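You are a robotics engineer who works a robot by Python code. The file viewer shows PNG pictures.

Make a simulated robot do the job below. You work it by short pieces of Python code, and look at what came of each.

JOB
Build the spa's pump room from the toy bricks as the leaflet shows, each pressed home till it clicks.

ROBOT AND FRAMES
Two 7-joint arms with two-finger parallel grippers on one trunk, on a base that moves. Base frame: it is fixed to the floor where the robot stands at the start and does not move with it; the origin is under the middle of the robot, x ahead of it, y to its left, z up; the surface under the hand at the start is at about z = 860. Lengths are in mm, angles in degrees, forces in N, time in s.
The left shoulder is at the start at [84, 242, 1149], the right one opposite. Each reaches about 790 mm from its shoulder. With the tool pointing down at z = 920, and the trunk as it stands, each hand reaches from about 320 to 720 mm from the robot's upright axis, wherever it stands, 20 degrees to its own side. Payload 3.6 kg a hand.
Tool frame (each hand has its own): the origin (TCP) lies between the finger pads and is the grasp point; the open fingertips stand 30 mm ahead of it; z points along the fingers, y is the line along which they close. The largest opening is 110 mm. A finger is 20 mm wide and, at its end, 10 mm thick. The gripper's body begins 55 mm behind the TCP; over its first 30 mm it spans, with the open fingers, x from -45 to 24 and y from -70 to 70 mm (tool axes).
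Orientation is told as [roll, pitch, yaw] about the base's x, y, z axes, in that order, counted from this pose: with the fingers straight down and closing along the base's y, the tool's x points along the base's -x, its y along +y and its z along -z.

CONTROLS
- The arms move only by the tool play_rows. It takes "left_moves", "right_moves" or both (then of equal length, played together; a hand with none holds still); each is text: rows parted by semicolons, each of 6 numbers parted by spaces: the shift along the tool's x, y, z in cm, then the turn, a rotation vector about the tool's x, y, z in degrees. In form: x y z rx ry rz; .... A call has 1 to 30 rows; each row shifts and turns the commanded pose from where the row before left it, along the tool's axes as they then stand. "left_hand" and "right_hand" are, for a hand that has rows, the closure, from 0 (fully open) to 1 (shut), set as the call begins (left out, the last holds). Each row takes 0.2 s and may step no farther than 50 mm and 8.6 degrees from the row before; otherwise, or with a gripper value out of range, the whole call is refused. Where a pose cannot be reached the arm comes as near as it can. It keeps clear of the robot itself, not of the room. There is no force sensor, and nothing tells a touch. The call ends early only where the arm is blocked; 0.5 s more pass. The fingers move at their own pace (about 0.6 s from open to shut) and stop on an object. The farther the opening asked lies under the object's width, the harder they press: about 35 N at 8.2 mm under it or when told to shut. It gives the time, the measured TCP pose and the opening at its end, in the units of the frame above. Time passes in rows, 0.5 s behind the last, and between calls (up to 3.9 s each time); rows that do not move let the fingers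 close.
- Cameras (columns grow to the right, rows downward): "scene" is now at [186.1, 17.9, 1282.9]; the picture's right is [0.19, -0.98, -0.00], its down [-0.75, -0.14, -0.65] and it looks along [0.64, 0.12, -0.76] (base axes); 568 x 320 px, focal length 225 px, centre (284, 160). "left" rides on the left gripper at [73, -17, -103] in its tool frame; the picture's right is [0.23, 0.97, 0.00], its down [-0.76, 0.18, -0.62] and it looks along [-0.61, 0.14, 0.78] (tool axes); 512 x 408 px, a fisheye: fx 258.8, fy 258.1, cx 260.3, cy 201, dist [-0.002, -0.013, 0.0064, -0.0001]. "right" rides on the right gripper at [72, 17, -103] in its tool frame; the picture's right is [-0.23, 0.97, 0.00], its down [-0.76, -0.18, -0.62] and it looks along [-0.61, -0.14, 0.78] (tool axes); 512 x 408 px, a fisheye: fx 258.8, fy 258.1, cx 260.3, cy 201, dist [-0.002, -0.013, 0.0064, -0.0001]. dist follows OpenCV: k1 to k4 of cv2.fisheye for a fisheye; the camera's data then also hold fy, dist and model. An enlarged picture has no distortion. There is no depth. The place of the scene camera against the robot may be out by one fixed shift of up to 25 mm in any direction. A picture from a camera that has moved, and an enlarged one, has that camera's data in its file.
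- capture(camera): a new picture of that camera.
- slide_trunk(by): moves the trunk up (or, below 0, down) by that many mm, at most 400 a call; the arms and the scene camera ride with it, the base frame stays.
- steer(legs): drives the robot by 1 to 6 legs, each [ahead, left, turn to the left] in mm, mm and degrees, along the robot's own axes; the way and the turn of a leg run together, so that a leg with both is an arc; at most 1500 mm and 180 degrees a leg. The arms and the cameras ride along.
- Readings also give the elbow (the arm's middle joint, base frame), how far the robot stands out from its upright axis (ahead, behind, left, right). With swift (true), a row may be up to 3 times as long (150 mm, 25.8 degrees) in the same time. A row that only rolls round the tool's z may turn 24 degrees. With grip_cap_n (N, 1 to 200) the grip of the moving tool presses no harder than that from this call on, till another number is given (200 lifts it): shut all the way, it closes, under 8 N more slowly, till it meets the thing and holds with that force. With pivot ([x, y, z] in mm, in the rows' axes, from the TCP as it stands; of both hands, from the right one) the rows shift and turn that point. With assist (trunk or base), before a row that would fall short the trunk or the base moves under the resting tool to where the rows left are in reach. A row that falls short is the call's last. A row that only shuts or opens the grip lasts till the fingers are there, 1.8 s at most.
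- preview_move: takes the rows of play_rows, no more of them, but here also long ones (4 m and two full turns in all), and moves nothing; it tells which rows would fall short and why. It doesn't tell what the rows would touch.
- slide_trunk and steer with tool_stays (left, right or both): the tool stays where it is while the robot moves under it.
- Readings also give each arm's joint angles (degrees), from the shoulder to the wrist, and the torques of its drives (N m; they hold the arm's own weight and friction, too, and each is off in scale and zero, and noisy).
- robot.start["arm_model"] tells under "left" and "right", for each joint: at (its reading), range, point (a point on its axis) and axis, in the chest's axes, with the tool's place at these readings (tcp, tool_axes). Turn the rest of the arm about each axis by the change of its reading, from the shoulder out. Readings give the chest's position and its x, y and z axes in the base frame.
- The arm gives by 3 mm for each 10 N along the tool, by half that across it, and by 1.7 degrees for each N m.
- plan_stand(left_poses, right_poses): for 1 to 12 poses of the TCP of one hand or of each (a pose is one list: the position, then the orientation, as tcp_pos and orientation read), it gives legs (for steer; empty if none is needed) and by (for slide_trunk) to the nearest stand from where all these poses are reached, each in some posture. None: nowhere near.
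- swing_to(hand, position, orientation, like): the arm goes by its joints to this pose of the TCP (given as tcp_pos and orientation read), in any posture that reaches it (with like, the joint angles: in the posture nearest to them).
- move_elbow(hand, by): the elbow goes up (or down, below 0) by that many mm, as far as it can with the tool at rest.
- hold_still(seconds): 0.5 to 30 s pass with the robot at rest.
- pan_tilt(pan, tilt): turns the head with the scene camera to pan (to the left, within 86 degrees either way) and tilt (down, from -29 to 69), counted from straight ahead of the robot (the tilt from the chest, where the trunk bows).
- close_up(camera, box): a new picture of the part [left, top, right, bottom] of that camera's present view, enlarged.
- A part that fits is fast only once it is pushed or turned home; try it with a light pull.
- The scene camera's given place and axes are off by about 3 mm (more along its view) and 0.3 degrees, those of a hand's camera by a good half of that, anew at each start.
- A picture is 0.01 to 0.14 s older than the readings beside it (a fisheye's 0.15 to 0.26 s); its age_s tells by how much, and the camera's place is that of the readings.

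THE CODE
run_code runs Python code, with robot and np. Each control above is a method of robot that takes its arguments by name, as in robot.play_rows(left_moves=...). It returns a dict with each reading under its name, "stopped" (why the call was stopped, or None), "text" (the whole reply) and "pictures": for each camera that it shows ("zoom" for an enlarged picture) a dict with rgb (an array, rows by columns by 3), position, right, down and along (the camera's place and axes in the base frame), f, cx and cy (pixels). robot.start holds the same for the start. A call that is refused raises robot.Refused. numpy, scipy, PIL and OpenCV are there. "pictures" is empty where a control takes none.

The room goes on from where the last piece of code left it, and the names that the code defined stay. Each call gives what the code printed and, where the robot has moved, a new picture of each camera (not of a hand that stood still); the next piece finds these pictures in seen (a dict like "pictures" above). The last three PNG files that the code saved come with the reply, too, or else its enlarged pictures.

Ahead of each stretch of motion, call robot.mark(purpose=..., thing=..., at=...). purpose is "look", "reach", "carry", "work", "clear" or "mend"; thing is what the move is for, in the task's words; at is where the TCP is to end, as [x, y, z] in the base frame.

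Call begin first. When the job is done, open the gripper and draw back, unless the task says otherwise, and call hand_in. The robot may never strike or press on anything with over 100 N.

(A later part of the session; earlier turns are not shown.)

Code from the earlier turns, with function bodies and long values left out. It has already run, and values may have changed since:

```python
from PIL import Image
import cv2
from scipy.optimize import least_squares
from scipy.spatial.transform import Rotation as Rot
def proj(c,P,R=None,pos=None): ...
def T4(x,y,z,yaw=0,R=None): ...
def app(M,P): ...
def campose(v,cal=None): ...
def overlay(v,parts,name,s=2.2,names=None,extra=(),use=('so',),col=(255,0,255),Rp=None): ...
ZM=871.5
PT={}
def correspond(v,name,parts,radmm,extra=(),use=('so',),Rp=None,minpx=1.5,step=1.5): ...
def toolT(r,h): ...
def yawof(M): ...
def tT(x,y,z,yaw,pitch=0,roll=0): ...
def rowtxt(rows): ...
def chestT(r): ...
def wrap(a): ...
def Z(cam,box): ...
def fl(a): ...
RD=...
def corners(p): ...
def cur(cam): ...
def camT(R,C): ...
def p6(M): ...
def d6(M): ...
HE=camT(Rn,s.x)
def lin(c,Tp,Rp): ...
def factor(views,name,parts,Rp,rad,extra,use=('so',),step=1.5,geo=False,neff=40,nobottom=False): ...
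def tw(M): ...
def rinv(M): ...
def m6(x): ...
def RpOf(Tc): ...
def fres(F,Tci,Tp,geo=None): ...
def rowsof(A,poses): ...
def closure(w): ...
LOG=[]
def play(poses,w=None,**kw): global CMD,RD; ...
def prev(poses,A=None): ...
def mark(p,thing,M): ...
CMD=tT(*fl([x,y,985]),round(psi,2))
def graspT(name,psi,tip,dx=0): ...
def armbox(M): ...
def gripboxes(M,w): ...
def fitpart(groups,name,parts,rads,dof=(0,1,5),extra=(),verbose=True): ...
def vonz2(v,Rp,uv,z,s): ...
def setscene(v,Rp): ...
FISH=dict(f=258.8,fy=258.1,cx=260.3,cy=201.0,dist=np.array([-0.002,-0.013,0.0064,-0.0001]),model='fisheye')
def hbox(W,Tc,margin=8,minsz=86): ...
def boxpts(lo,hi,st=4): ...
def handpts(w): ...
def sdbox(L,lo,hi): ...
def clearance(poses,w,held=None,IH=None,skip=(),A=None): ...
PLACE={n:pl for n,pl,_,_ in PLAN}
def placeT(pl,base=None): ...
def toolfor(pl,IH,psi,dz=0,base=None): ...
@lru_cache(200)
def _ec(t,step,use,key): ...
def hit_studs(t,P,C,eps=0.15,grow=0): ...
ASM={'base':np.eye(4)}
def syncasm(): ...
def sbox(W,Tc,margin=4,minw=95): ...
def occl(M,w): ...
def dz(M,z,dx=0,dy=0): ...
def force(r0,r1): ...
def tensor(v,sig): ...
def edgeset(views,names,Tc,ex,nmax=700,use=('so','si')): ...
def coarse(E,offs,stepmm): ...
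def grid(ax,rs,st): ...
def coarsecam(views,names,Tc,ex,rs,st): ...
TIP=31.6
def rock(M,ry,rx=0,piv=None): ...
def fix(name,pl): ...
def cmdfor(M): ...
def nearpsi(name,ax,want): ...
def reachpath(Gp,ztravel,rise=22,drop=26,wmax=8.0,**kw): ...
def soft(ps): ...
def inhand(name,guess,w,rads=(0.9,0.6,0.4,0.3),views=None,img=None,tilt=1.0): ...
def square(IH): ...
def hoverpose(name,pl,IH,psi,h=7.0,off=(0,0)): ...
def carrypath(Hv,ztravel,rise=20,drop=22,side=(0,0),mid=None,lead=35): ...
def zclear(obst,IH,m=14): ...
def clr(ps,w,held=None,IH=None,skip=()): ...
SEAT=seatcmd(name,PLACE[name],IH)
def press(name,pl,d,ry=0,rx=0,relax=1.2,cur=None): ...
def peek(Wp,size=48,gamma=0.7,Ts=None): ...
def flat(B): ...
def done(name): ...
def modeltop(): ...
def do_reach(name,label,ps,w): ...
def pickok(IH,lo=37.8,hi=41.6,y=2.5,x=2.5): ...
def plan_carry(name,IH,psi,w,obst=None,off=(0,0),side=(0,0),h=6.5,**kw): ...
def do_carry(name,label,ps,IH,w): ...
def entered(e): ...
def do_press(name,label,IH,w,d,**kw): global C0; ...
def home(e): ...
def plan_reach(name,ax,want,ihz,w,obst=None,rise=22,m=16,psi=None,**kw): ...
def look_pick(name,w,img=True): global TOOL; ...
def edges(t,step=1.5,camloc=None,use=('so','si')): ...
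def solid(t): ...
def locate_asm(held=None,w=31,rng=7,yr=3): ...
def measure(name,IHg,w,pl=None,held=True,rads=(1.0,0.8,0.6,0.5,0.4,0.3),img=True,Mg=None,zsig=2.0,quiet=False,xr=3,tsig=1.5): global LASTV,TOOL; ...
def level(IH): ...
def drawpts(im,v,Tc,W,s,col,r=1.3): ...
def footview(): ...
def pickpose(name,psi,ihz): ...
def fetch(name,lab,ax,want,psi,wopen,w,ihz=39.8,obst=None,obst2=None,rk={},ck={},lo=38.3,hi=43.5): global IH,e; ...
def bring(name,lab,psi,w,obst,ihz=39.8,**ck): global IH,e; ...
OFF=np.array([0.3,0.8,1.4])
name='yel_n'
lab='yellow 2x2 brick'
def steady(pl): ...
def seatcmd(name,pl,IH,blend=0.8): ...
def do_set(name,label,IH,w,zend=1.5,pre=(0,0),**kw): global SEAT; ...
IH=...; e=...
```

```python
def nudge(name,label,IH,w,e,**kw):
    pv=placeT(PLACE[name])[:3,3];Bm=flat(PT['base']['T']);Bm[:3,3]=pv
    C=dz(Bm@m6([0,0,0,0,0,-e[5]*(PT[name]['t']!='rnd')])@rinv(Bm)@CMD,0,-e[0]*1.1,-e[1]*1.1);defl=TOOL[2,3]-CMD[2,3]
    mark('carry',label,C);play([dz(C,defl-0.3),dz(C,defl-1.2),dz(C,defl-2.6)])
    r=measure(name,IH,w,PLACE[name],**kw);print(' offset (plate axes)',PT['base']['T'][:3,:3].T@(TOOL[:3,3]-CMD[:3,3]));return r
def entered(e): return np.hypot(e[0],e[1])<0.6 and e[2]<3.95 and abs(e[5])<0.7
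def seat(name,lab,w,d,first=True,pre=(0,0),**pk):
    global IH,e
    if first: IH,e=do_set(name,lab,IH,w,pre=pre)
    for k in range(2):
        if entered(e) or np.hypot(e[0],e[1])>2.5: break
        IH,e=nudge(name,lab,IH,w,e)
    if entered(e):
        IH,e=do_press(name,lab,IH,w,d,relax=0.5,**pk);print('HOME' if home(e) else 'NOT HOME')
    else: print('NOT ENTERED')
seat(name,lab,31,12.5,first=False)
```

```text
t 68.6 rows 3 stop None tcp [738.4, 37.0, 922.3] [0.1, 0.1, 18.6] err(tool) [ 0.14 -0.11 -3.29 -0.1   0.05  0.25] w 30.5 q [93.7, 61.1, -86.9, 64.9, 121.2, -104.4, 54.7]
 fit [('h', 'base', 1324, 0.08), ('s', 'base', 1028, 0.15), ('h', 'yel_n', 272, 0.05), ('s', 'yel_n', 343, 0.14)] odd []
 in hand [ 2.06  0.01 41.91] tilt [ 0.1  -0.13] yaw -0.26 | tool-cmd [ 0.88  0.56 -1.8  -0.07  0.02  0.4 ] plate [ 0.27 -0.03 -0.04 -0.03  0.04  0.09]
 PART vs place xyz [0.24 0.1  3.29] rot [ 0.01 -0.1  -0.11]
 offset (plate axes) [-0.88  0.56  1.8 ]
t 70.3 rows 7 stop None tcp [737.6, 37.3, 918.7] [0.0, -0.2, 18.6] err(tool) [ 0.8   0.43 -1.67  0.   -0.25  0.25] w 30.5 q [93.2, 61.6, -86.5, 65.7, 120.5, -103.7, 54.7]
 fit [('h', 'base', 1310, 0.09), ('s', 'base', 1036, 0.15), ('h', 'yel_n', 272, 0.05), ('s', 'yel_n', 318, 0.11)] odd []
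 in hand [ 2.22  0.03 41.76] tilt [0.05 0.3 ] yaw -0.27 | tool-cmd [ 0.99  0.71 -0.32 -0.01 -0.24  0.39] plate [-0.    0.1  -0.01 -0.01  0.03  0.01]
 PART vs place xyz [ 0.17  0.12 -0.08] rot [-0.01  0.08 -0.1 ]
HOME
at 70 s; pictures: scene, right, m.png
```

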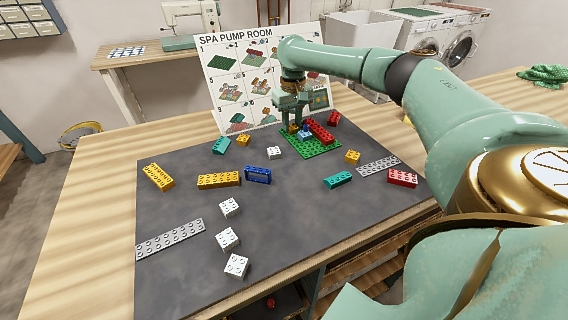

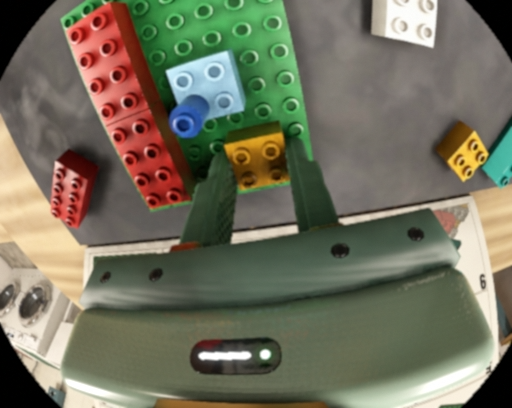

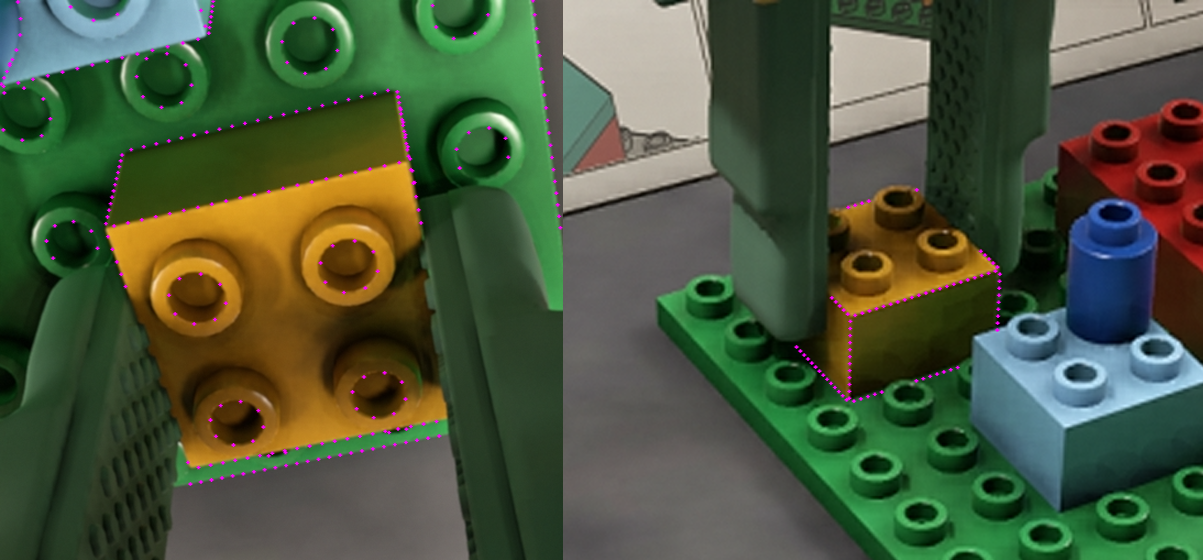

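```python
def steady(pl): return np.array([-1.1,0.65])
OW=np.r_[Rot.from_euler('z',19,degrees=True).apply([-1.1,0.7,0])[:2],-1.4]
def cmdfor(M): return T4(*(-OW))@M
def clr(ps,w,held=None,IH=None,skip=()): return clearance([T4(*OW)@p for p in ps],w,held,IH,skip,A=T4(*OW)@CMD)
_look=look_pick
def look_pick(name,w,img=True):
    global OFF
    OFF=CMD[:3,:3].T@OW;return _look(name,w,img)
done('yel_n');name='yel_r'
if fetch(name,lab,'y',48,19,45,31,ihz=39.3,obst=50,obst2=32,ck=dict(h=7)):
    if np.hypot(e[0],e[1])<4.5: seat(name,lab,31,12.5)
```

```text
reach yel_r 48.5 every row is in reach ['6 base', '6 yel_n', '16 rnd', '18 rnd', '28 rnd', '36 red_fl', '38 yel_r', '17 yel_r', '6 yel_r', '6 yel_r', '6 yel_r', '6 yel_r']
t 73.2 rows 12 stop None tcp [584.3, -100.0, 911.5] [0.1, 0.2, 48.5] err(tool) [-0.43  1.61 -0.8  -0.1   0.2   0.03] w 45.3 q [90.0, 100.4, -89.2, 111.1, 117.6, -96.5, 28.3]
 in tool yel_r [ 1.24 -1.41 40.78] tilt [ 0.07 -0.1 ] yaw 0.17 tool-cmd [-0.8   2.36  0.63] score 0.82 [('base', 116, 0.1), ('red_n2', 50, 0.19), ('gr_r', 796, 0.16), ('teal_r', 457, 0.14), ('yel_r', 316, 0.11)]
carry yel_r 18.8 every row is in reach ['14 gr_r', '14 gr_r', '27 gr_r', '31 red_fl', '19 red_fl', '19 red_fl', '20 lblue', '9 base', '4 base', '3 base', '3 base']
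t 75.8 rows 11 stop None tcp [645.9, 7.5, 923.2] [0.1, 0.0, 18.9] err(tool) [ 0.31  1.79  0.34 -0.1   0.   -0.07] w 30.5 q [86.1, 78.9, -78.7, 97.3, 120.4, -105.7, 69.5]
 fit [('h', 'base', 857, 0.11), ('s', 'base', 1113, 0.16), ('h', 'yel_r', 267, 0.05), ('s', 'yel_r', 328, 0.12), ('s', 'rnd', 21, 0.28)] odd []
 in hand [ 0.75  0.04 40.09] tilt [-0.02 -0.19] yaw 0.1 | tool-cmd [ 1.14  2.06  0.11 -0.01  0.17 -0.03] plate [ 0.06  0.14 -0.1   0.06 -0.    0.19]
 PART vs place xyz [0.37 1.55 7.71] rot [-0.03 -0.01 -0.26]
t 76.8 rows 4 stop None tcp [645.5, 6.2, 920.4] [0.0, 0.0, 18.9] err(tool) [ 0.71  1.07 -2.75 -0.03 -0.01  0.2 ] w 30.5 q [85.5, 78.9, -78.8, 97.2, 119.8, -104.9, 68.9]
 fit [('h', 'base', 819, 0.11), ('s', 'base', 1078, 0.16), ('h', 'yel_r', 268, 0.04), ('s', 'yel_r', 330, 0.11)] odd []
 in hand [ 0.69  0.03 40.23] tilt [-0.07 -0.19] yaw 0.09 | tool-cmd [ 1.27  1.31 -1.61  0.04 -0.05  0.14] plate [ 0.01  0.14 -0.16 -0.01 -0.1   0.02]
 PART vs place xyz [0.08 0.2  3.57] rot [ 0.   -0.13 -0.18]
 offset (plate axes) [-1.27  1.31  1.61]
t 78.5 rows 7 stop None tcp [646.3, 6.6, 915.1] [0.0, -0.3, 18.9] err(tool) [-0.17  1.19  0.08 -0.03 -0.31  0.2 ] w 30.5 q [84.9, 79.1, -78.6, 97.4, 119.1, -104.1, 68.8]
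 fit [('h', 'base', 777, 0.11), ('s', 'base', 1065, 0.16), ('h', 'yel_r', 267, 0.05), ('s', 'yel_r', 317, 0.11), ('h', 'rnd', 17, 0.26)] odd []
 in hand [ 0.88  0.02 40.  ] tilt [0.03 0.34] yaw 0.04 | tool-cmd [ 1.25  1.33 -0.44 -0.06 -0.29  0.21] plate [-0.01  0.09 -0.19  0.03 -0.03 -0.06]
 PART vs place xyz [0.04 0.16 0.12] rot [-0.02  0.09 -0.15]
HOME
at 79 s; pictures: scene, right, p.png, m.png
```

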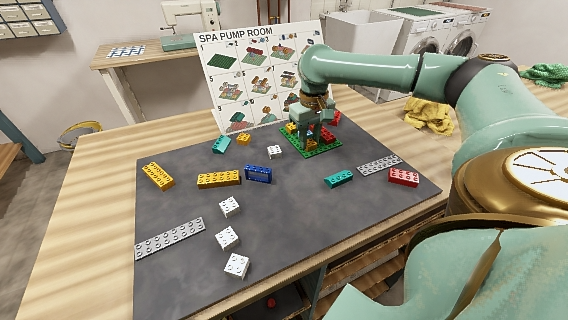

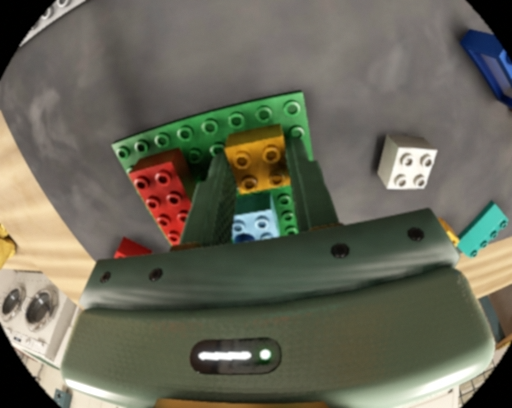

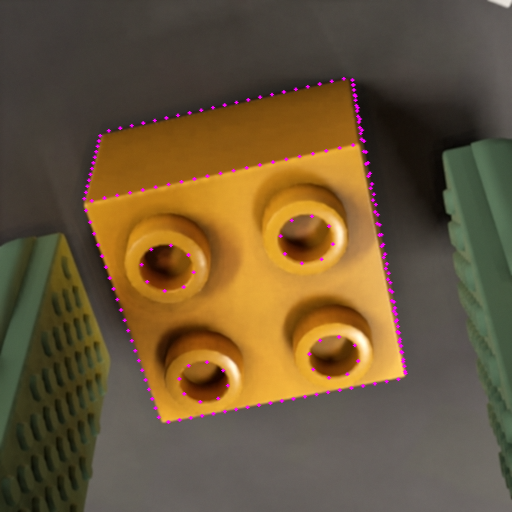

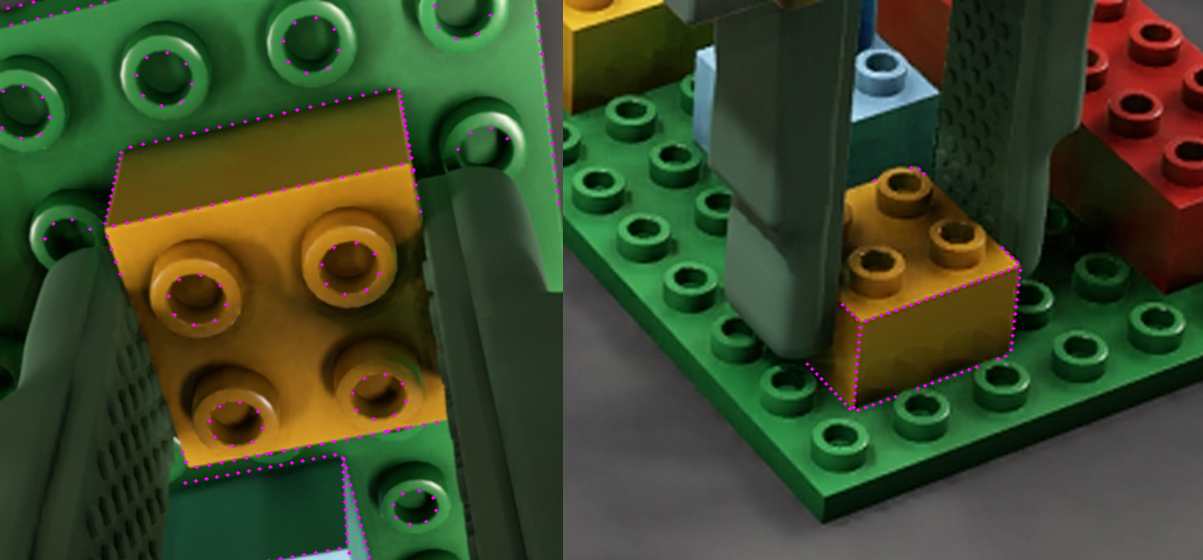

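```python
def steady(pl): return np.array([-1.15,0.8])
done('yel_r');name='win';lab='blue window'
fetch(name,lab,'y',66,19,40,15.5,ihz=39.2,obst=50,obst2=50,rk=dict(drop=44),ck=dict(h=7.5))
```

```text
reach win 66.3 every row is in reach ['3 yel_r', '3 yel_r', '15 yel_r', '35 yel_r', '39 yel_r', '38 win', '25 win', '21 win', '12 win', '12 win', '12 win', '12 win', '12 win']
t 81.5 rows 13 stop None tcp [551.0, 158.3, 911.8] [-0.1, 0.1, 66.1] err(tool) [-0.41  0.75 -1.2   0.1   0.1   0.21] w 40.6 q [85.4, 60.6, -79.3, 110.2, 117.6, -109.8, 54.9]
 in tool win [ 1.97  0.23 41.95] tilt [-0.1  -0.04] yaw -0.4 tool-cmd [-1.93  1.11 -0.65] score 0.76 [('yel_r', 17, 0.1), ('wh_f', 238, 0.16), ('wh_1', 266, 0.13), ('wh_2', 145, 0.09), ('y6_m', 57, 0.17), ('win', 345, 0.13)]
carry win 19.0 every row is in reach ['18 y6_m', '18 y6_m', '22 y6_m', '49 y6_m', '41 wh_f', '41 wh_f', '36 yel_r', '17 rnd', '17 rnd', '23 rnd', '10 red_fl', '5 red_fl', '3 red_fl', '3 red_fl']
t 84.7 rows 14 stop None tcp [715.5, -47.3, 945.1] [0.1, -0.2, 19.2] err(tool) [ 1.03 -0.9  -1.32 -0.1  -0.2  -0.21] w 14.9 q [88.9, 75.4, -76.9, 75.9, 122.7, -110.8, 53.7]
 fit [('h', 'base', 1731, 0.13), ('s', 'base', 743, 0.19), ('h', 'win', 293, 0.07), ('s', 'win', 431, 0.12)] odd []
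 in hand [ 1.05 -0.11 42.04] tilt [-0.1  -0.19] yaw -0.54 | tool-cmd [ 0.81  0.12  0.22 -0.11  0.02 -0.1 ] plate [ 0.35 -0.18 -0.27 -0.11  0.01 -0.12]
 PART vs place xyz [ 0.92 -0.4   6.81] rot [ 0.32 -0.18  0.76]
at 85 s; pictures: scene, right, p.png, m.png
```

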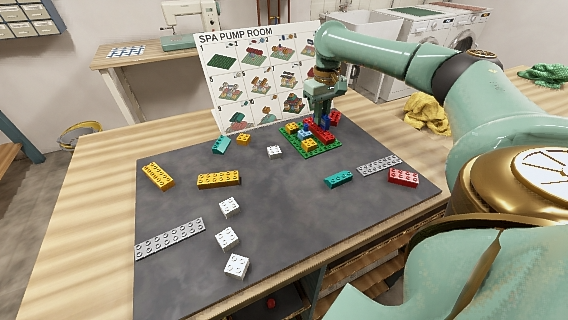

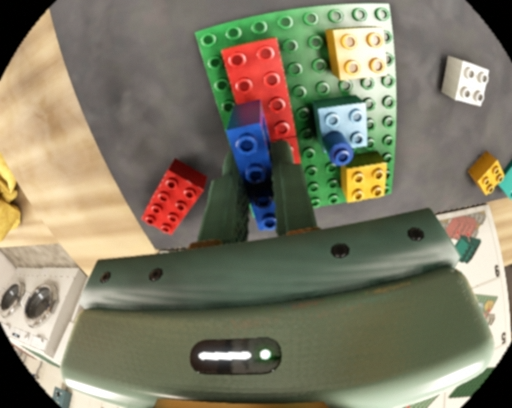

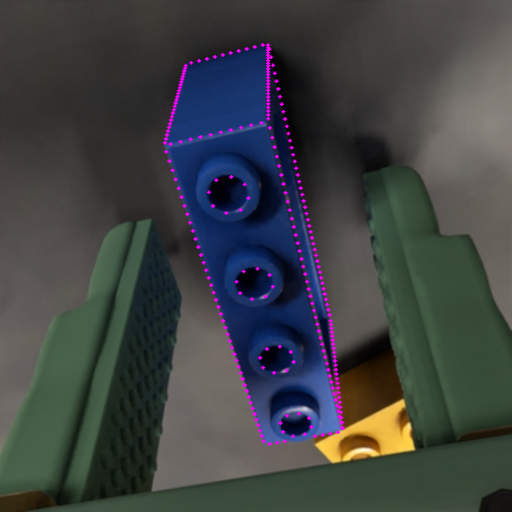

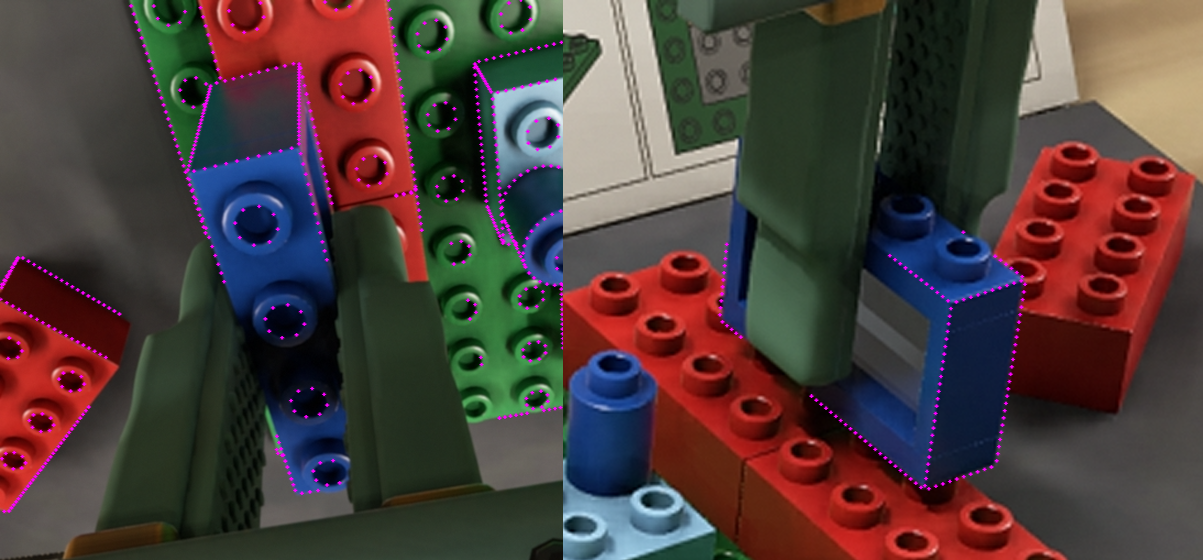

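```python
seat(name,lab,15.5,13)
```

```text
t 85.7 rows 4 stop None tcp [714.0, -45.8, 940.4] [-0.3, 0.1, 18.3] err(tool) [ 1.45  1.05 -1.72  0.09 -0.07 -0.08] w 14.9 q [88.5, 75.4, -77.1, 76.2, 122.2, -110.3, 54.6]
 fit [('h', 'base', 1740, 0.15), ('s', 'base', 760, 0.19), ('h', 'win', 287, 0.05), ('s', 'win', 468, 0.11)] odd []
 in hand [ 0.91 -0.16 42.78] tilt [-0.17 -0.04] yaw -0.51 | tool-cmd [ 0.83 -0.14 -1.93  0.05  0.01  0.32] plate [-0.32 -0.06 -0.2  -0.07 -0.02 -0.18]
 PART vs place xyz [ 0.85 -0.92  3.08] rot [-0.02  0.17 -0.28]
 offset (plate axes) [-0.82 -0.12  1.94]
t 86.6 rows 3 stop None tcp [713.7, -45.4, 940.1] [-0.6, 0.0, 18.3] err(tool) [ 0.67  0.51 -2.09  0.39 -0.17  0.2 ] w 14.9 q [88.4, 75.3, -77.1, 76.4, 122.0, -110.3, 54.9]
 fit [('h', 'base', 1703, 0.13), ('s', 'base', 750, 0.17), ('h', 'win', 298, 0.06), ('s', 'win', 416, 0.15), ('s', 'rnd', 141, 0.24)] odd []
 in hand [ 1.31 -0.02 41.43] tilt [-0.01 -0.19] yaw -0.62 | tool-cmd [ 0.23 -0.17 -1.09  0.35  0.11  0.32] plate [-0.15  0.13 -0.22 -0.08  0.05 -0.09]
 PART vs place xyz [ 0.24 -0.15  2.94] rot [-0.47  0.05  0.2 ]
 offset (plate axes) [-0.23 -0.17  1.09]
t 88.2 rows 7 stop None tcp [715.0, -46.5, 938.5] [-0.4, -0.2, 18.3] err(tool) [-0.22 -0.94 -2.84  0.19 -0.37  0.2 ] w 14.9 q [87.7, 75.6, -76.8, 76.7, 121.5, -109.4, 54.5]
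 fit [('h', 'base', 1664, 0.13), ('s', 'base', 756, 0.2), ('h', 'win', 244, 0.07), ('s', 'win', 306, 0.1)] odd []
 in hand [ 1.47 -0.1  41.49] tilt [0.03 0.21] yaw -0.57 | tool-cmd [ 0.48 -0.01 -0.35  0.17 -0.28  0.3 ] plate [-0.2   0.21  0.02 -0.08  0.05 -0.01]
 PART vs place xyz [ 0.32 -0.15 -0.46] rot [-0.32  0.06  0.17]
NOT HOME
at 88 s; pictures: scene, right, m.png
```

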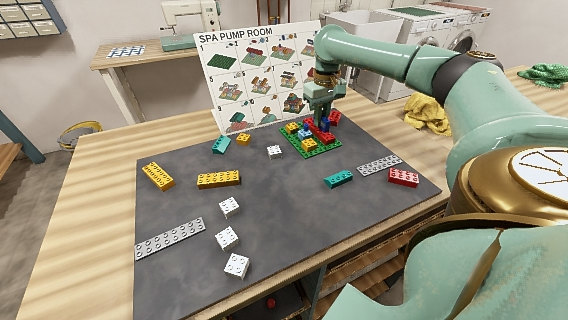

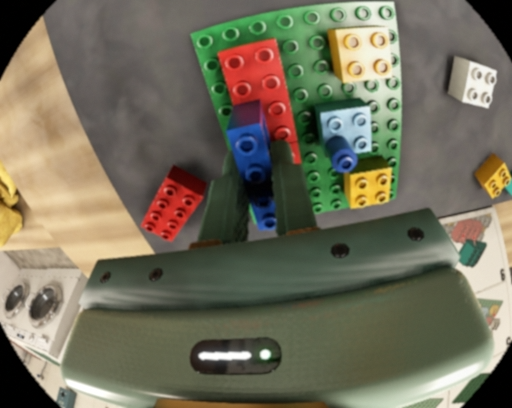

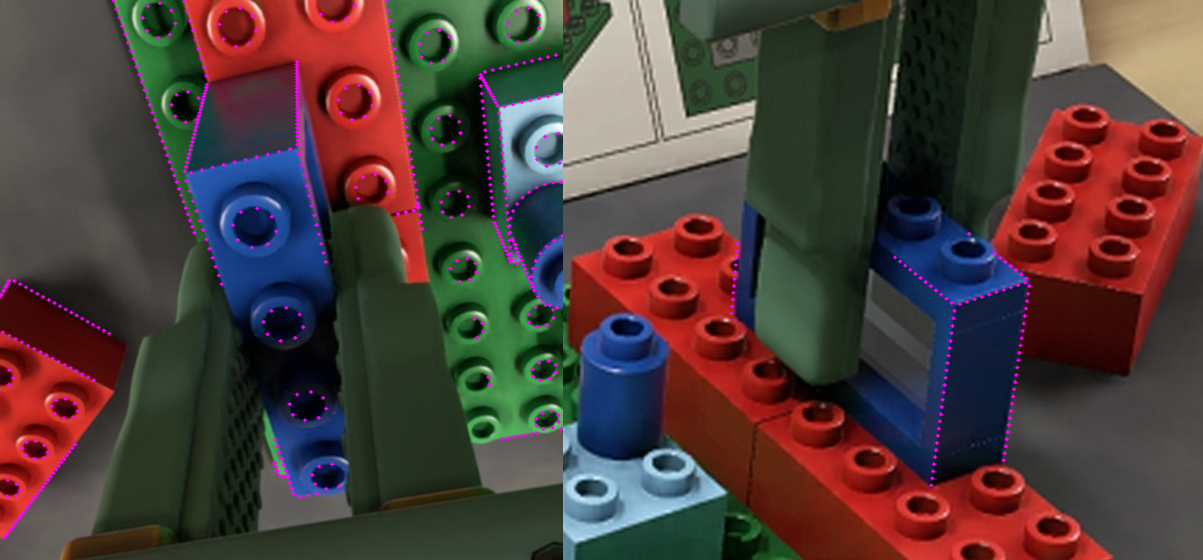

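```python
done('win');name='wh_f';lab='white 2x2 brick'
ps,ok=plan_reach(name,'y',8,38.6,45,rise=38,m=14)
if ok: IH=do_reach(name,lab,ps,45)
def survey(names=None,img='s.png',w=45):
    M0=toolT(RD,'right');ex=occl(M0,w)+[(M0,[50,-15,-140],[110,50,-80])];s0=cur('scene');Ts=camT(*campose(s0));PT['base']['T']=flat(PT['base']['T']);syncasm()
    Wa=np.concatenate([corners(PT[n]) for n in ASM]);Vs=[Z('scene',sbox(Wa,Ts))]+[Z('scene',sbox(corners(PT[n]),Ts,minw=70)) for n in list(ASM)[-1:]]
    Ts=coarsecam(Vs[:1],list(ASM),Ts,ex,(7,7,0),(0.5,0.5,2));R,C=RpOf(Ts)
    for rad in(1.2,0.8,0.5):
        F=factor(Vs,'base',PT,RpOf(Ts),rad,ex,nobottom=True);T0=Ts
        s=least_squares(lambda x:np.r_[fres(F,rinv(T0@m6(x)),PT['base']['T']),x/[5,5,3,.1,.1,.1]],np.zeros(6));Ts=T0@m6(s.x)
    for n in names or list(ASM)[1:]:
        out=[]
        for kinds in((0,3),(2,)):
            num=[];T0=PT[n]['T'].copy();z=0
            for rad in(1.2,0.7,0.5):
                PT[n]['T']=T4(0,0,z)@T0;rr=[];gg=[]
                for v in Vs:
                    c=correspond(v,n,PT,rad,ex,Rp=RpOf(Ts),step=0.7)
                    if c and len(c['w']): r,g=lin(c,PT[n]['T'],RpOf(Ts));m=np.isin(c['K'],kinds)&(abs(g[:,2])>0.35*c['pxmm']);rr+=list(r[m]);gg+=list(g[m,2])
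                if len(rr)>8: z+=np.median(-np.array(rr)/np.array(gg))
            PT[n]['T']=T0;out.append('%.2f(%d)'%(z,len(rr)))
        print(n,'top',out[0],'foot',out[1],end=' | ')
    if img: Image.fromarray(cv2.resize(Vs[0]['rgb'],None,fx=2,fy=2,interpolation=cv2.INTER_CUBIC)).save(img)
    return Vs,Ts
_=survey()
```

```text
reach wh_f 7.6 every row is in reach ['6 red_fl', '7 rnd', '10 win', '14 win', '33 win', '42 rnd', '38 wh_f', '15 wh_f', '6 wh_f', '6 wh_f', '6 wh_f', '6 wh_f']
t 91.0 rows 12 stop None tcp [637.0, 107.2, 907.8] [0.0, 0.1, 7.5] err(tool) [ 0.82  0.75  2.2  -0.    0.1   0.14] w 44.7 q [90.2, 64.6, -83.9, 94.3, 118.6, -105.3, 91.9]
 in tool wh_f [ 0.26 -0.46 41.01] tilt [-0.04 -0.17] yaw 0.1 tool-cmd [ 0.72  0.76 -0.31] score 0.75 [('base', 709, 0.21), ('red_fl', 211, 0.18), ('yel_r', 304, 0.21), ('yel_f', 21, 0.77), ('lblue', 75, 0.17), ('y6_m', 142, 0.12), ('teal_l', 213, 0.36), ('wh_f', 311, 0.06)]
red_n1 top 0.11(346) foot 0.23(89) | red_fl top 0.14(479) foot 0.65(188) | lblue top 0.11(330) foot 0.60(79) | rnd top -0.03(64) foot 0.74(28) | yel_n top 0.12(26) foot 0.54(34) | yel_r top 0.22(258) foot 0.46(87) | win top -0.05(439) foot 0.80(216) |
at 91 s; pictures: scene, right, p.png, s.png
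```

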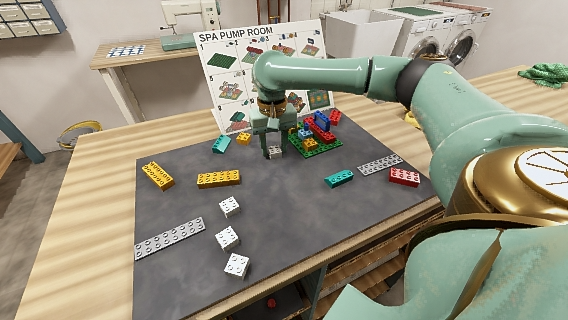

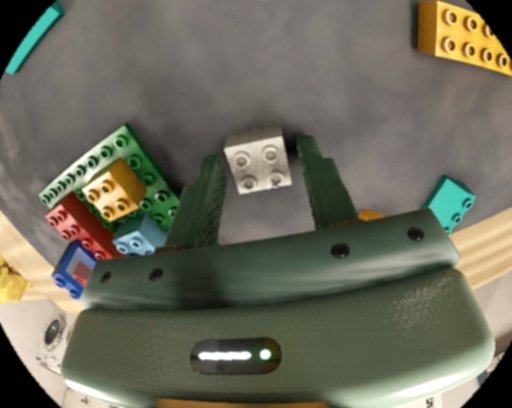

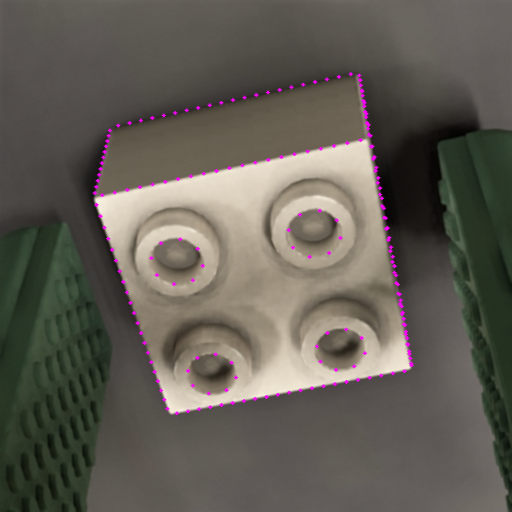

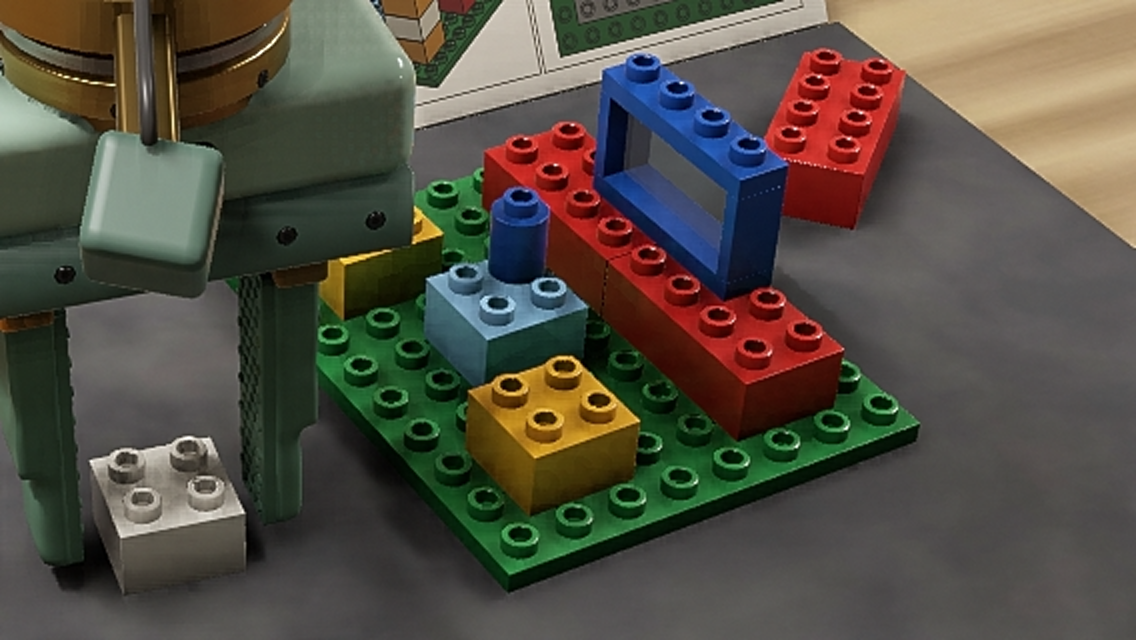

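```python
_edges2=edges
def edges(t,step=1.5,camloc=None,use=('so','si')):
    P,Tn,K=_edges2(t,step,camloc,use);P=P.copy();P[K==2,2]+=0.5;return P,Tn,K
def home(e): return -0.7<e[2]<0.3 and abs(e[3])<0.6 and abs(e[4])<0.5
if pickok(IH,38.3,43.5) and bring(name,lab,19,31,None,ihz=39.8,off=(2.0,0),side=(13,0),h=7,drop=40):
    if abs(e[0]-2)<2.5 and abs(e[1])<3: seat(name,lab,31,12.5,pre=(0.6,0))
```

```text
carry wh_f 18.6 every row is in reach ['39 base', '40 base', '49 base', '63 base', '55 rnd', '36 rnd', '27 win', '15 win', '7 win', '4 win', '2 win', '2 win', '2 win']
t 94.0 rows 13 stop None tcp [759.7, -25.1, 943.1] [0.0, -0.2, 18.4] err(tool) [-0.26 -2.05  0.01  0.   -0.2   0.19] w 30.5 q [90.4, 64.7, -74.6, 59.0, 120.5, -113.5, 49.1]
 fit [('h', 'base', 955, 0.12), ('s', 'base', 740, 0.07), ('h', 'wh_f', 199, 0.05), ('s', 'wh_f', 207, 0.15)] odd []
 in hand [-0.18  0.04 38.82] tilt [-0.06 -0.09] yaw 0.13 | tool-cmd [ 0.09 -1.23  0.46  0.03  0.04  0.21] plate [-0.18  0.12 -0.04  0.03  0.08 -0.11]
 PART vs place xyz [ 3.63 -1.8   9.06] rot [ 0.   -0.14 -0.23]
t 94.9 rows 4 stop None tcp [756.6, -24.6, 938.6] [0.0, -0.2, 18.4] err(tool) [-0.27 -0.81 -2.78 -0.03 -0.25  0.42] w 30.5 q [89.4, 65.2, -74.6, 60.2, 120.1, -112.4, 49.2]
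 fit [('h', 'base', 865, 0.1), ('s', 'base', 759, 0.08), ('h', 'wh_f', 191, 0.05), ('s', 'wh_f', 190, 0.23)] odd []
 in hand [-0.86  0.05 39.65] tilt [-0.08 -0.63] yaw 0.08 | tool-cmd [-0.27 -0.96 -1.55 -0.23  0.1   0.56] plate [ 0.08 -0.1   0.06  0.    0.11 -0.11]
 PART vs place xyz [ 1.78 -0.97  2.85] rot [ 0.28 -0.58 -0.18]
 offset (plate axes) [ 0.28 -0.96  1.55]
t 95.7 rows 3 stop None tcp [753.6, -23.8, 936.4] [0.0, -0.4, 19.0] err(tool) [ 0.36 -0.17 -1.63 -0.03 -0.45  0.  ] w 30.5 q [89.2, 65.9, -74.5, 61.7, 120.0, -112.1, 49.3]
 fit [('h', 'base', 854, 0.09), ('s', 'base', 778, 0.08), ('h', 'wh_f', 192, 0.03), ('s', 'wh_f', 189, 0.09)] odd []
 in hand [ 0.17  0.05 38.47] tilt [-0.12  0.35] yaw 0.11 | tool-cmd [ 0.26  0.04 -1.5  -0.03 -0.19  0.09] plate [-1.66  0.77 -0.01 -0.03  0.04  0.26]
 PART vs place xyz [-0.01 -0.05  2.93] rot [0.15 0.16 0.17]
 offset (plate axes) [-0.26  0.03  1.5 ]
t 97.4 rows 7 stop None tcp [754.1, -23.8, 934.1] [0.0, -0.4, 19.0] err(tool) [-0.11 -0.33 -1.26 -0.03 -0.45  0.  ] w 30.5 q [88.7, 65.9, -74.2, 61.8, 119.8, -111.6, 49.2]
 fit [('h', 'base', 844, 0.1), ('s', 'base', 774, 0.08), ('h', 'wh_f', 186, 0.03), ('s', 'wh_f', 167, 0.1)] odd []
 in hand [ 0.21  0.   38.46] tilt [-0.05  0.49] yaw 0.09 | tool-cmd [ 0.48  0.15 -0.38 -0.06 -0.32  0.18] plate [-0.14  0.11  0.02 -0.03  0.06 -0.  ]
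 PART vs place xyz [-0.05 -0.07 -0.13] rot [0.11 0.17 0.1 ]
HOME
at 97 s; pictures: scene, right, m.png
```

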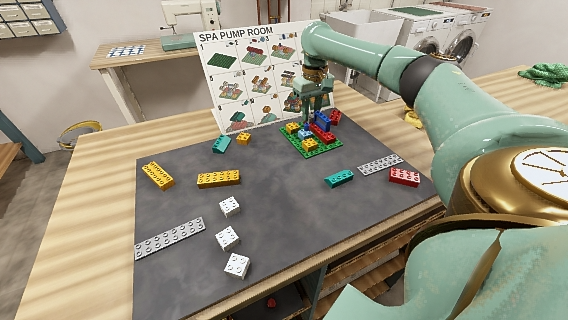

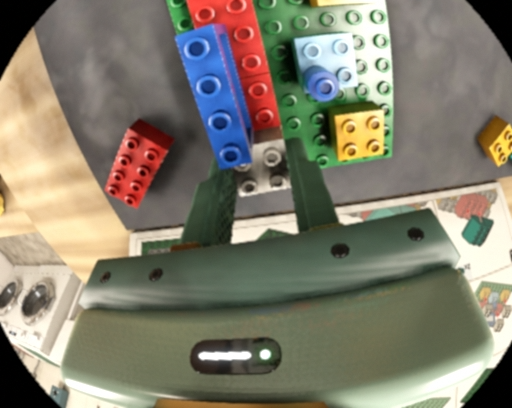

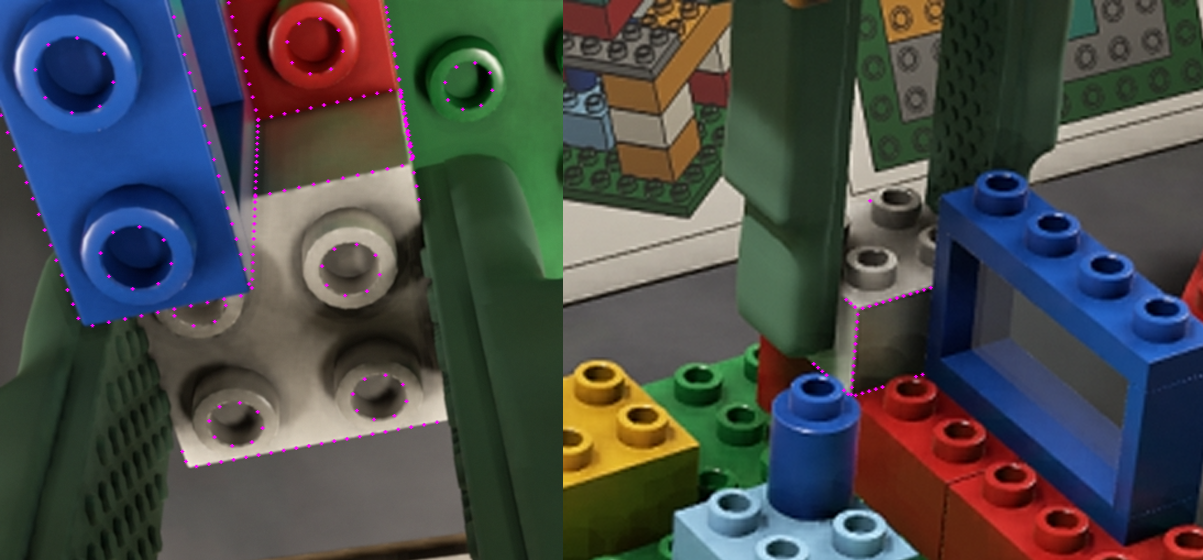

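```python
import re
def seatcmd(name,pl,IH):
    L=rinv(PT['base']['T'])@PT[name]['T'];k=round(wrap(yawof(L)-pl[3])/90);B=flat(PT['base']['T']);B[2,3]=PT['base']['T'][2,3]
    D=placeT(pl,B)@T4(0,0,0,90*k if PT[name]['t']!='rnd' else yawof(L)-pl[3])
    Tt=D@rinv(IH);C=Tt@rinv(rinv(CMD)@TOOL)
    o=B[:3,:3].T@(TOOL[:3,3]-CMD[:3,3]);o2=np.array([-0.55+0.3*o[0],0.15+0.5*o[1],0.5*o[2]-0.4])
    C[:3,3]=Tt[:3,3]-B[:3,:3]@o2
    return C
def measure(name,IHg,w,pl=None,held=True,rads=(1.0,0.8,0.6,0.5,0.4,0.3),img=True,Mg=None,zsig=2.0,quiet=False,xr=3,tsig=1.5,keep=False):
    global TOOL,LASTV
    M0=toolT(RD,'right') if Mg is None else Mg;Th=M0@HE;t=PT[name]['t']
    PT['base']['T']=flat(PT['base']['T']);syncasm();PT[name]['T']=M0@IHg
    Wb=corners(PT[name]);Wa=np.concatenate([corners(PT[n]) for n in ASM])
    Vh=[Z('right',hbox(Wb,Th,margin=14,minsz=100))]
    uv=proj(FISH,Wa,*RpOf(Th));lo=np.maximum(uv.min(0)-8,[110,0]);hi=np.minimum(uv.max(0)+8,[430,245])
    if hi[0]-lo[0]>200: Vh+=[Z('right',fl([lo[0],lo[1],(lo[0]+hi[0])/2+15,hi[1]])),Z('right',fl([(lo[0]+hi[0])/2-15,lo[1],hi[0],hi[1]]))]
    else: Vh+=[Z('right',fl([*lo,*hi]))]
    s0=cur('scene');Ts=camT(*campose(s0));Ts0=Ts.copy()
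    Vs=[Z('scene',sbox(np.r_[Wb,Wa],Ts)),Z('scene',[150,125,300,210]),Z('scene',[300,105,430,200]),Z('scene',sbox(Wb,Ts,minw=60))]
    B0=PT['base']['T'].copy();IH=IHg.copy();ex=occl(M0,w);loose=[n for n in PT if n!=name and n not in ASM];asm=[n for n in ASM if n!=name]
    Ts=coarsecam(Vs[:1],asm,Ts,ex,(6,6,0),(0.5,0.5,2))
    if len(loose)>=3:
        Tl=coarsecam(Vs[:3],loose,Ts0,ex,(6,6,4),(0.75,0.75,2));c=PT['base']['T'][:3,3];d=app(Tl@rinv(Ts),c)[0]-c;ry=c-Tl[:3,3];d=d-ry*d[2]/ry[2]
        if 1.3<np.linalg.norm(d)<9: PT['base']['T']=T4(*d)@PT['base']['T'];syncasm();Ts=coarsecam(Vs[:1],asm,Tl,ex,(1.5,1.5,0),(0.25,0.25,2))
    B1=PT['base']['T'].copy()
    Th=coarsecam(Vh[1:],asm,Th,ex,(4.5,4.5,4),(0.5,0.5,1.0));PT[name]['T']=Th@rinv(HE)@IH;ex=occl(Th@rinv(HE),w)
    if not keep:
        E=edgeset(Vh[:1],[name],Th,ex,400)+edgeset(Vs[3:],[name],Ts,ex,200,use=('so',))
        o_,sc=coarse(E,grid(M0[:3,:3].T,(xr,0.6 if held else 3,3),(0.3,0.3 if held else 0.5,0.5)),0.35);IH=T4(*(M0[:3,:3].T@o_))@IH;PT[name]['T']=Th@rinv(HE)@IH
    def step(rad):
        nonlocal Th,Ts,IH
        Mt=Th@rinv(HE);ex=occl(Mt,w);exs=ex+[(Mt,[50,-15,-140],[110,50,-80])];Fs=[]
        for n in PT:
            d=np.linalg.norm(PT[n]['T'][:2,3]-Mt[:2,3]);nb=n not in ASM and n!=name or n=='base'
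            if d<170:
                F=factor(Vh[:1] if n==name else (Vh if n in ASM else Vh[1:]),n,PT,RpOf(Th),rad,ex,use=('so','si'),step=0.8 if n==name else 1.5,neff=80 if n==name else 50,nobottom=nb)
                if F and F['n']>12: Fs.append(('h',F))
            F=factor([Vs[0],Vs[3]] if (n==name or n in ASM) else Vs[:3],n,PT,RpOf(Ts),rad*1.5,exs,use=('so',),step=1 if n==name else 2,neff=60 if n==name else 40,nobottom=nb)
            if F and F['n']>12: Fs.append(('s',F))
        Bc=PT['base']['T'].copy()
        def un(x): return Th@m6(x[:6]),Ts@m6(x[6:12]),Bc@m6(x[12:18]),IH@m6(x[18:24])
        def f(x):
            th,ts,B,ih=un(x);hi_,si_=rinv(th),rinv(ts);mt=th@rinv(HE);res=[]
            for c,F in Fs:
                n=F['name'];T=mt@ih if n==name else (B@ASM[n] if n in ASM else PT[n]['T'])
                r=fres(F,hi_ if c=='h' else si_,T)
                if n!=name and n not in ASM: r=r*(0.5 if c=='s' else 0.25)/np.sqrt(1+r@r/100)
                res.append(r)
            res.append(tw(rinv(M0)@mt)/[1.5,1.5,1.5,.3,.3,.3]);res.append(tw(rinv(Ts0)@ts)/[2,2,2,.1,.1,.1]);res.append(tw(rinv(B1)@B)/[1,1,.4,.3,.3,.5])
            d=tw(ih@rinv(IHg));d[:3]=ih[:3,3]-IHg[:3,3]
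            res.append(d/([2,.5,0.05 if keep else zsig,.7,tsig,.5] if held else [3,3,3,2,2,2]))
            if t=='rnd': res.append([d[5]/0.01])
            return np.concatenate(res)
        s=least_squares(f,np.zeros(24),max_nfev=3);Th,Ts,B,IH=un(s.x);PT['base']['T']=B;syncasm();PT[name]['T']=Th@rinv(HE)@IH
        return Fs,s
    for rad in rads: Fs,s=step(rad)
    TOOL=Th@rinv(HE)
    if not quiet:
        R=IH[:3,:3];print(' fit',[(c,F['name'],F['n'],round(float(F['med']),2)) for c,F in Fs if F['name']==name or (F['med']>0.25 and F['name'] in ASM) or F['med']>0.6],'in hand',IH[:3,3],'tilt',np.degrees([R[1,2],-R[0,2]]),'| tool-cmd',tw(rinv(CMD)@TOOL),'plate',tw(rinv(B0)@PT['base']['T'])[[0,1,2,5]])
    e=None
    if pl is not None:
        L=rinv(PT['base']['T'])@PT[name]['T'];k=round(wrap(yawof(L)-pl[3])/90);e=tw(rinv(T4(pl[0],pl[1],6.4+pl[2]))@L@T4(0,0,0,-pl[3]-90*k))
        print(' PART vs place xyz',e[:3],'rot',e[3:])
    if img:
        ex=occl(TOOL,w);a=overlay(Vh[0],PT,None,0.94,Rp=RpOf(Th),extra=ex,use=('si',))
        b=overlay(Vs[3],PT,None,1.51,Rp=RpOf(Ts),extra=ex,use=(),names=[name]);x0=(b.shape[1]-600)//2;a=np.concatenate([a[:480],b[:480,x0:x0+600]],1)
        Image.fromarray(a).save('m.png')
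    LASTV=(Vh,Th,Vs,Ts)
    return IH,e
def do_set(name,label,IH,w,zend=1.6,pre=(0,0),**kw):
    global SEAT
    SEAT=seatcmd(name,PLACE[name],IH);z0=CMD[2,3]-SEAT[2,3]
    zs=[max(6.0,z0-1.5),5.2,zend+0.3,zend]
    mark('carry',label,dz(SEAT,3.5));play([dz(SEAT,z,*(pre if k==0 else (0,0))) for k,z in enumerate(zs)])
    return measure(name,IH,w,PLACE[name],keep=True,**kw)
def nudge(name,label,IH,w,e,**kw):
    pv=placeT(PLACE[name])[:3,3];Bm=flat(PT['base']['T']);Bm[:3,3]=pv
    C=dz(Bm@m6([0,0,0,0,0,-e[5]*(PT[name]['t']!='rnd')])@rinv(Bm)@CMD,0,-e[0]*1.0,-e[1]*1.0);defl=TOOL[2,3]-CMD[2,3]
    mark('carry',label,C);play([dz(C,defl-0.3),dz(C,defl-2.0),dz(C,defl-2.4)])
    return measure(name,IH,w,PLACE[name],keep=True,**kw)
def entered(e): return (np.hypot(e[0],e[1])<0.6 and e[2]<3.95 or np.hypot(e[0],e[1])<1.0 and e[2]<3.4) and abs(e[5])<0.7
def play(poses,w=None,**kw):
    global CMD,RD
    a=dict(right_moves=rowtxt(rowsof(CMD,poses)))
    if w is not None: a['right_hand']=closure(w)
    RD=robot.play_rows(**a,**kw);CMD=poses[-1];LOG.append((CMD,RD))
    print('t',RD['clock'],'rows',len(poses),'stop',RD['stopped'],'err',tw(rinv(CMD)@toolT(RD,'right'))[:3],'w',RD['right_width'])
    if RD['stopped']: raise RuntimeError(RD['text'])
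    return RD
def short(cl): return ','.join(c.split()[0] for c in cl)+' least: '+min(cl[1:],key=lambda c:int(c.split()[0]))
def plan_reach(name,ax,want,ihz,w,obst=None,rise=22,m=16,psi=None,**kw):
    Gp=pickpose(name,nearpsi(name,ax,want) if psi is None else psi,ihz)
    ps=[CMD]+soft(reachpath(Gp,ZM+TIP+(modeltop() if obst is None else obst)+m,rise=rise,**kw))+[Gp]
    txt=prev(ps);cl=clr(ps,w);print('reach',name,round(p6(Gp)[5],1),txt,short(cl))
    return ps,txt.startswith('every row') and min(int(c.split()[0]) for c in cl[1:])>=2 and len(ps)<=30
def plan_carry(name,IH,psi,w,obst=None,off=(0,0),side=(0,0),h=7,**kw):
    Hv=hoverpose(name,PLACE[name],IH,psi,h=h,off=off);ps=carrypath(Hv,zclear(modeltop() if obst is None else obst,IH),side=side,**kw)
    txt=prev(ps);cl=clr(ps,w,name,IH);print('carry',name,round(p6(Hv)[5],1),txt,short(cl))
    return ps,txt.startswith('every row') and min(int(c.split()[0]) for c in cl)>=1 and len(ps)<=30
done('wh_f');name='wh_1'
if fetch(name,lab,'y',27,19,45,31,ihz=39.3,obst2=52,rk=dict(rise=38,m=12)):
    if np.hypot(e[0],e[1])<4.5: seat(name,lab,31,12.5)
```

```text
reach wh_1 27.0 every row is in reach 6,6,5,12,31,37,56,76,64,60,57,38,15,6,6,6,6 least: 5 win
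t 101.2 rows 17 stop None err [ 0.99 -0.56  1.5 ] w 45.4
 in tool wh_1 [-0.09  0.66 40.95] tilt [-0.13  0.02] yaw 0.12 tool-cmd [0.8  0.25 0.45] score 0.79 [('wh_2', 234, 0.09), ('y6_m', 54, 0.54), ('gr_l', 669, 0.12), ('wh_1', 313, 0.03)]
carry wh_1 18.6 every row is in reach 33,33,36,46,42,47,67,69,46,31,19,10,4,3,3 least: 3 yel_n
t 104.6 rows 15 stop None err [-0.43 -0.72 -0.97] w 30.4
 fit [('h', 'wh_1', 264, 0.04), ('s', 'wh_1', 319, 0.13)] in hand [-0.22 -0.04 39.69] tilt [-0.05 -0.  ] | tool-cmd [-0.14 -0.6   0.2  -0.07  0.02 -0.14] plate [-0.05 -0.12 -0.04 -0.  ]
 PART vs place xyz [ 1.39 -1.07  8.12] rot [ 0.14 -0.01  0.08]
t 105.6 rows 4 stop None err [-1.37 -0.63 -1.55] w 30.4
 fit [('h', 'wh_1', 264, 0.06), ('s', 'wh_1', 319, 0.1)] in hand [-0.26  0.02 39.67] tilt [-0.08 -0.05] | tool-cmd [ 0.11 -0.45 -0.8  -0.13  0.11 -0.25] plate [-0.05 -0.17  0.02 -0.01]
 PART vs place xyz [ 0.39 -0.04  2.93] rot [ 0.14 -0.01  0.13]
t 107.3 rows 7 stop None err [-0.52  0.3  -0.48] w 30.4
 fit [('h', 'wh_1', 266, 0.04), ('s', 'wh_1', 325, 0.11)] in hand [ 0.23  0.07 39.14] tilt [-0.12  0.65] | tool-cmd [ 0.25 -0.13  0.19 -0.06 -0.05  0.24] plate [-0.1   0.16  0.14  0.  ]
 PART vs place xyz [-0.03  0.15 -0.3 ] rot [ 0.06  0.53 -0.2 ]
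NOT HOME
at 107 s; pictures: scene, right, p.png, m.png
```

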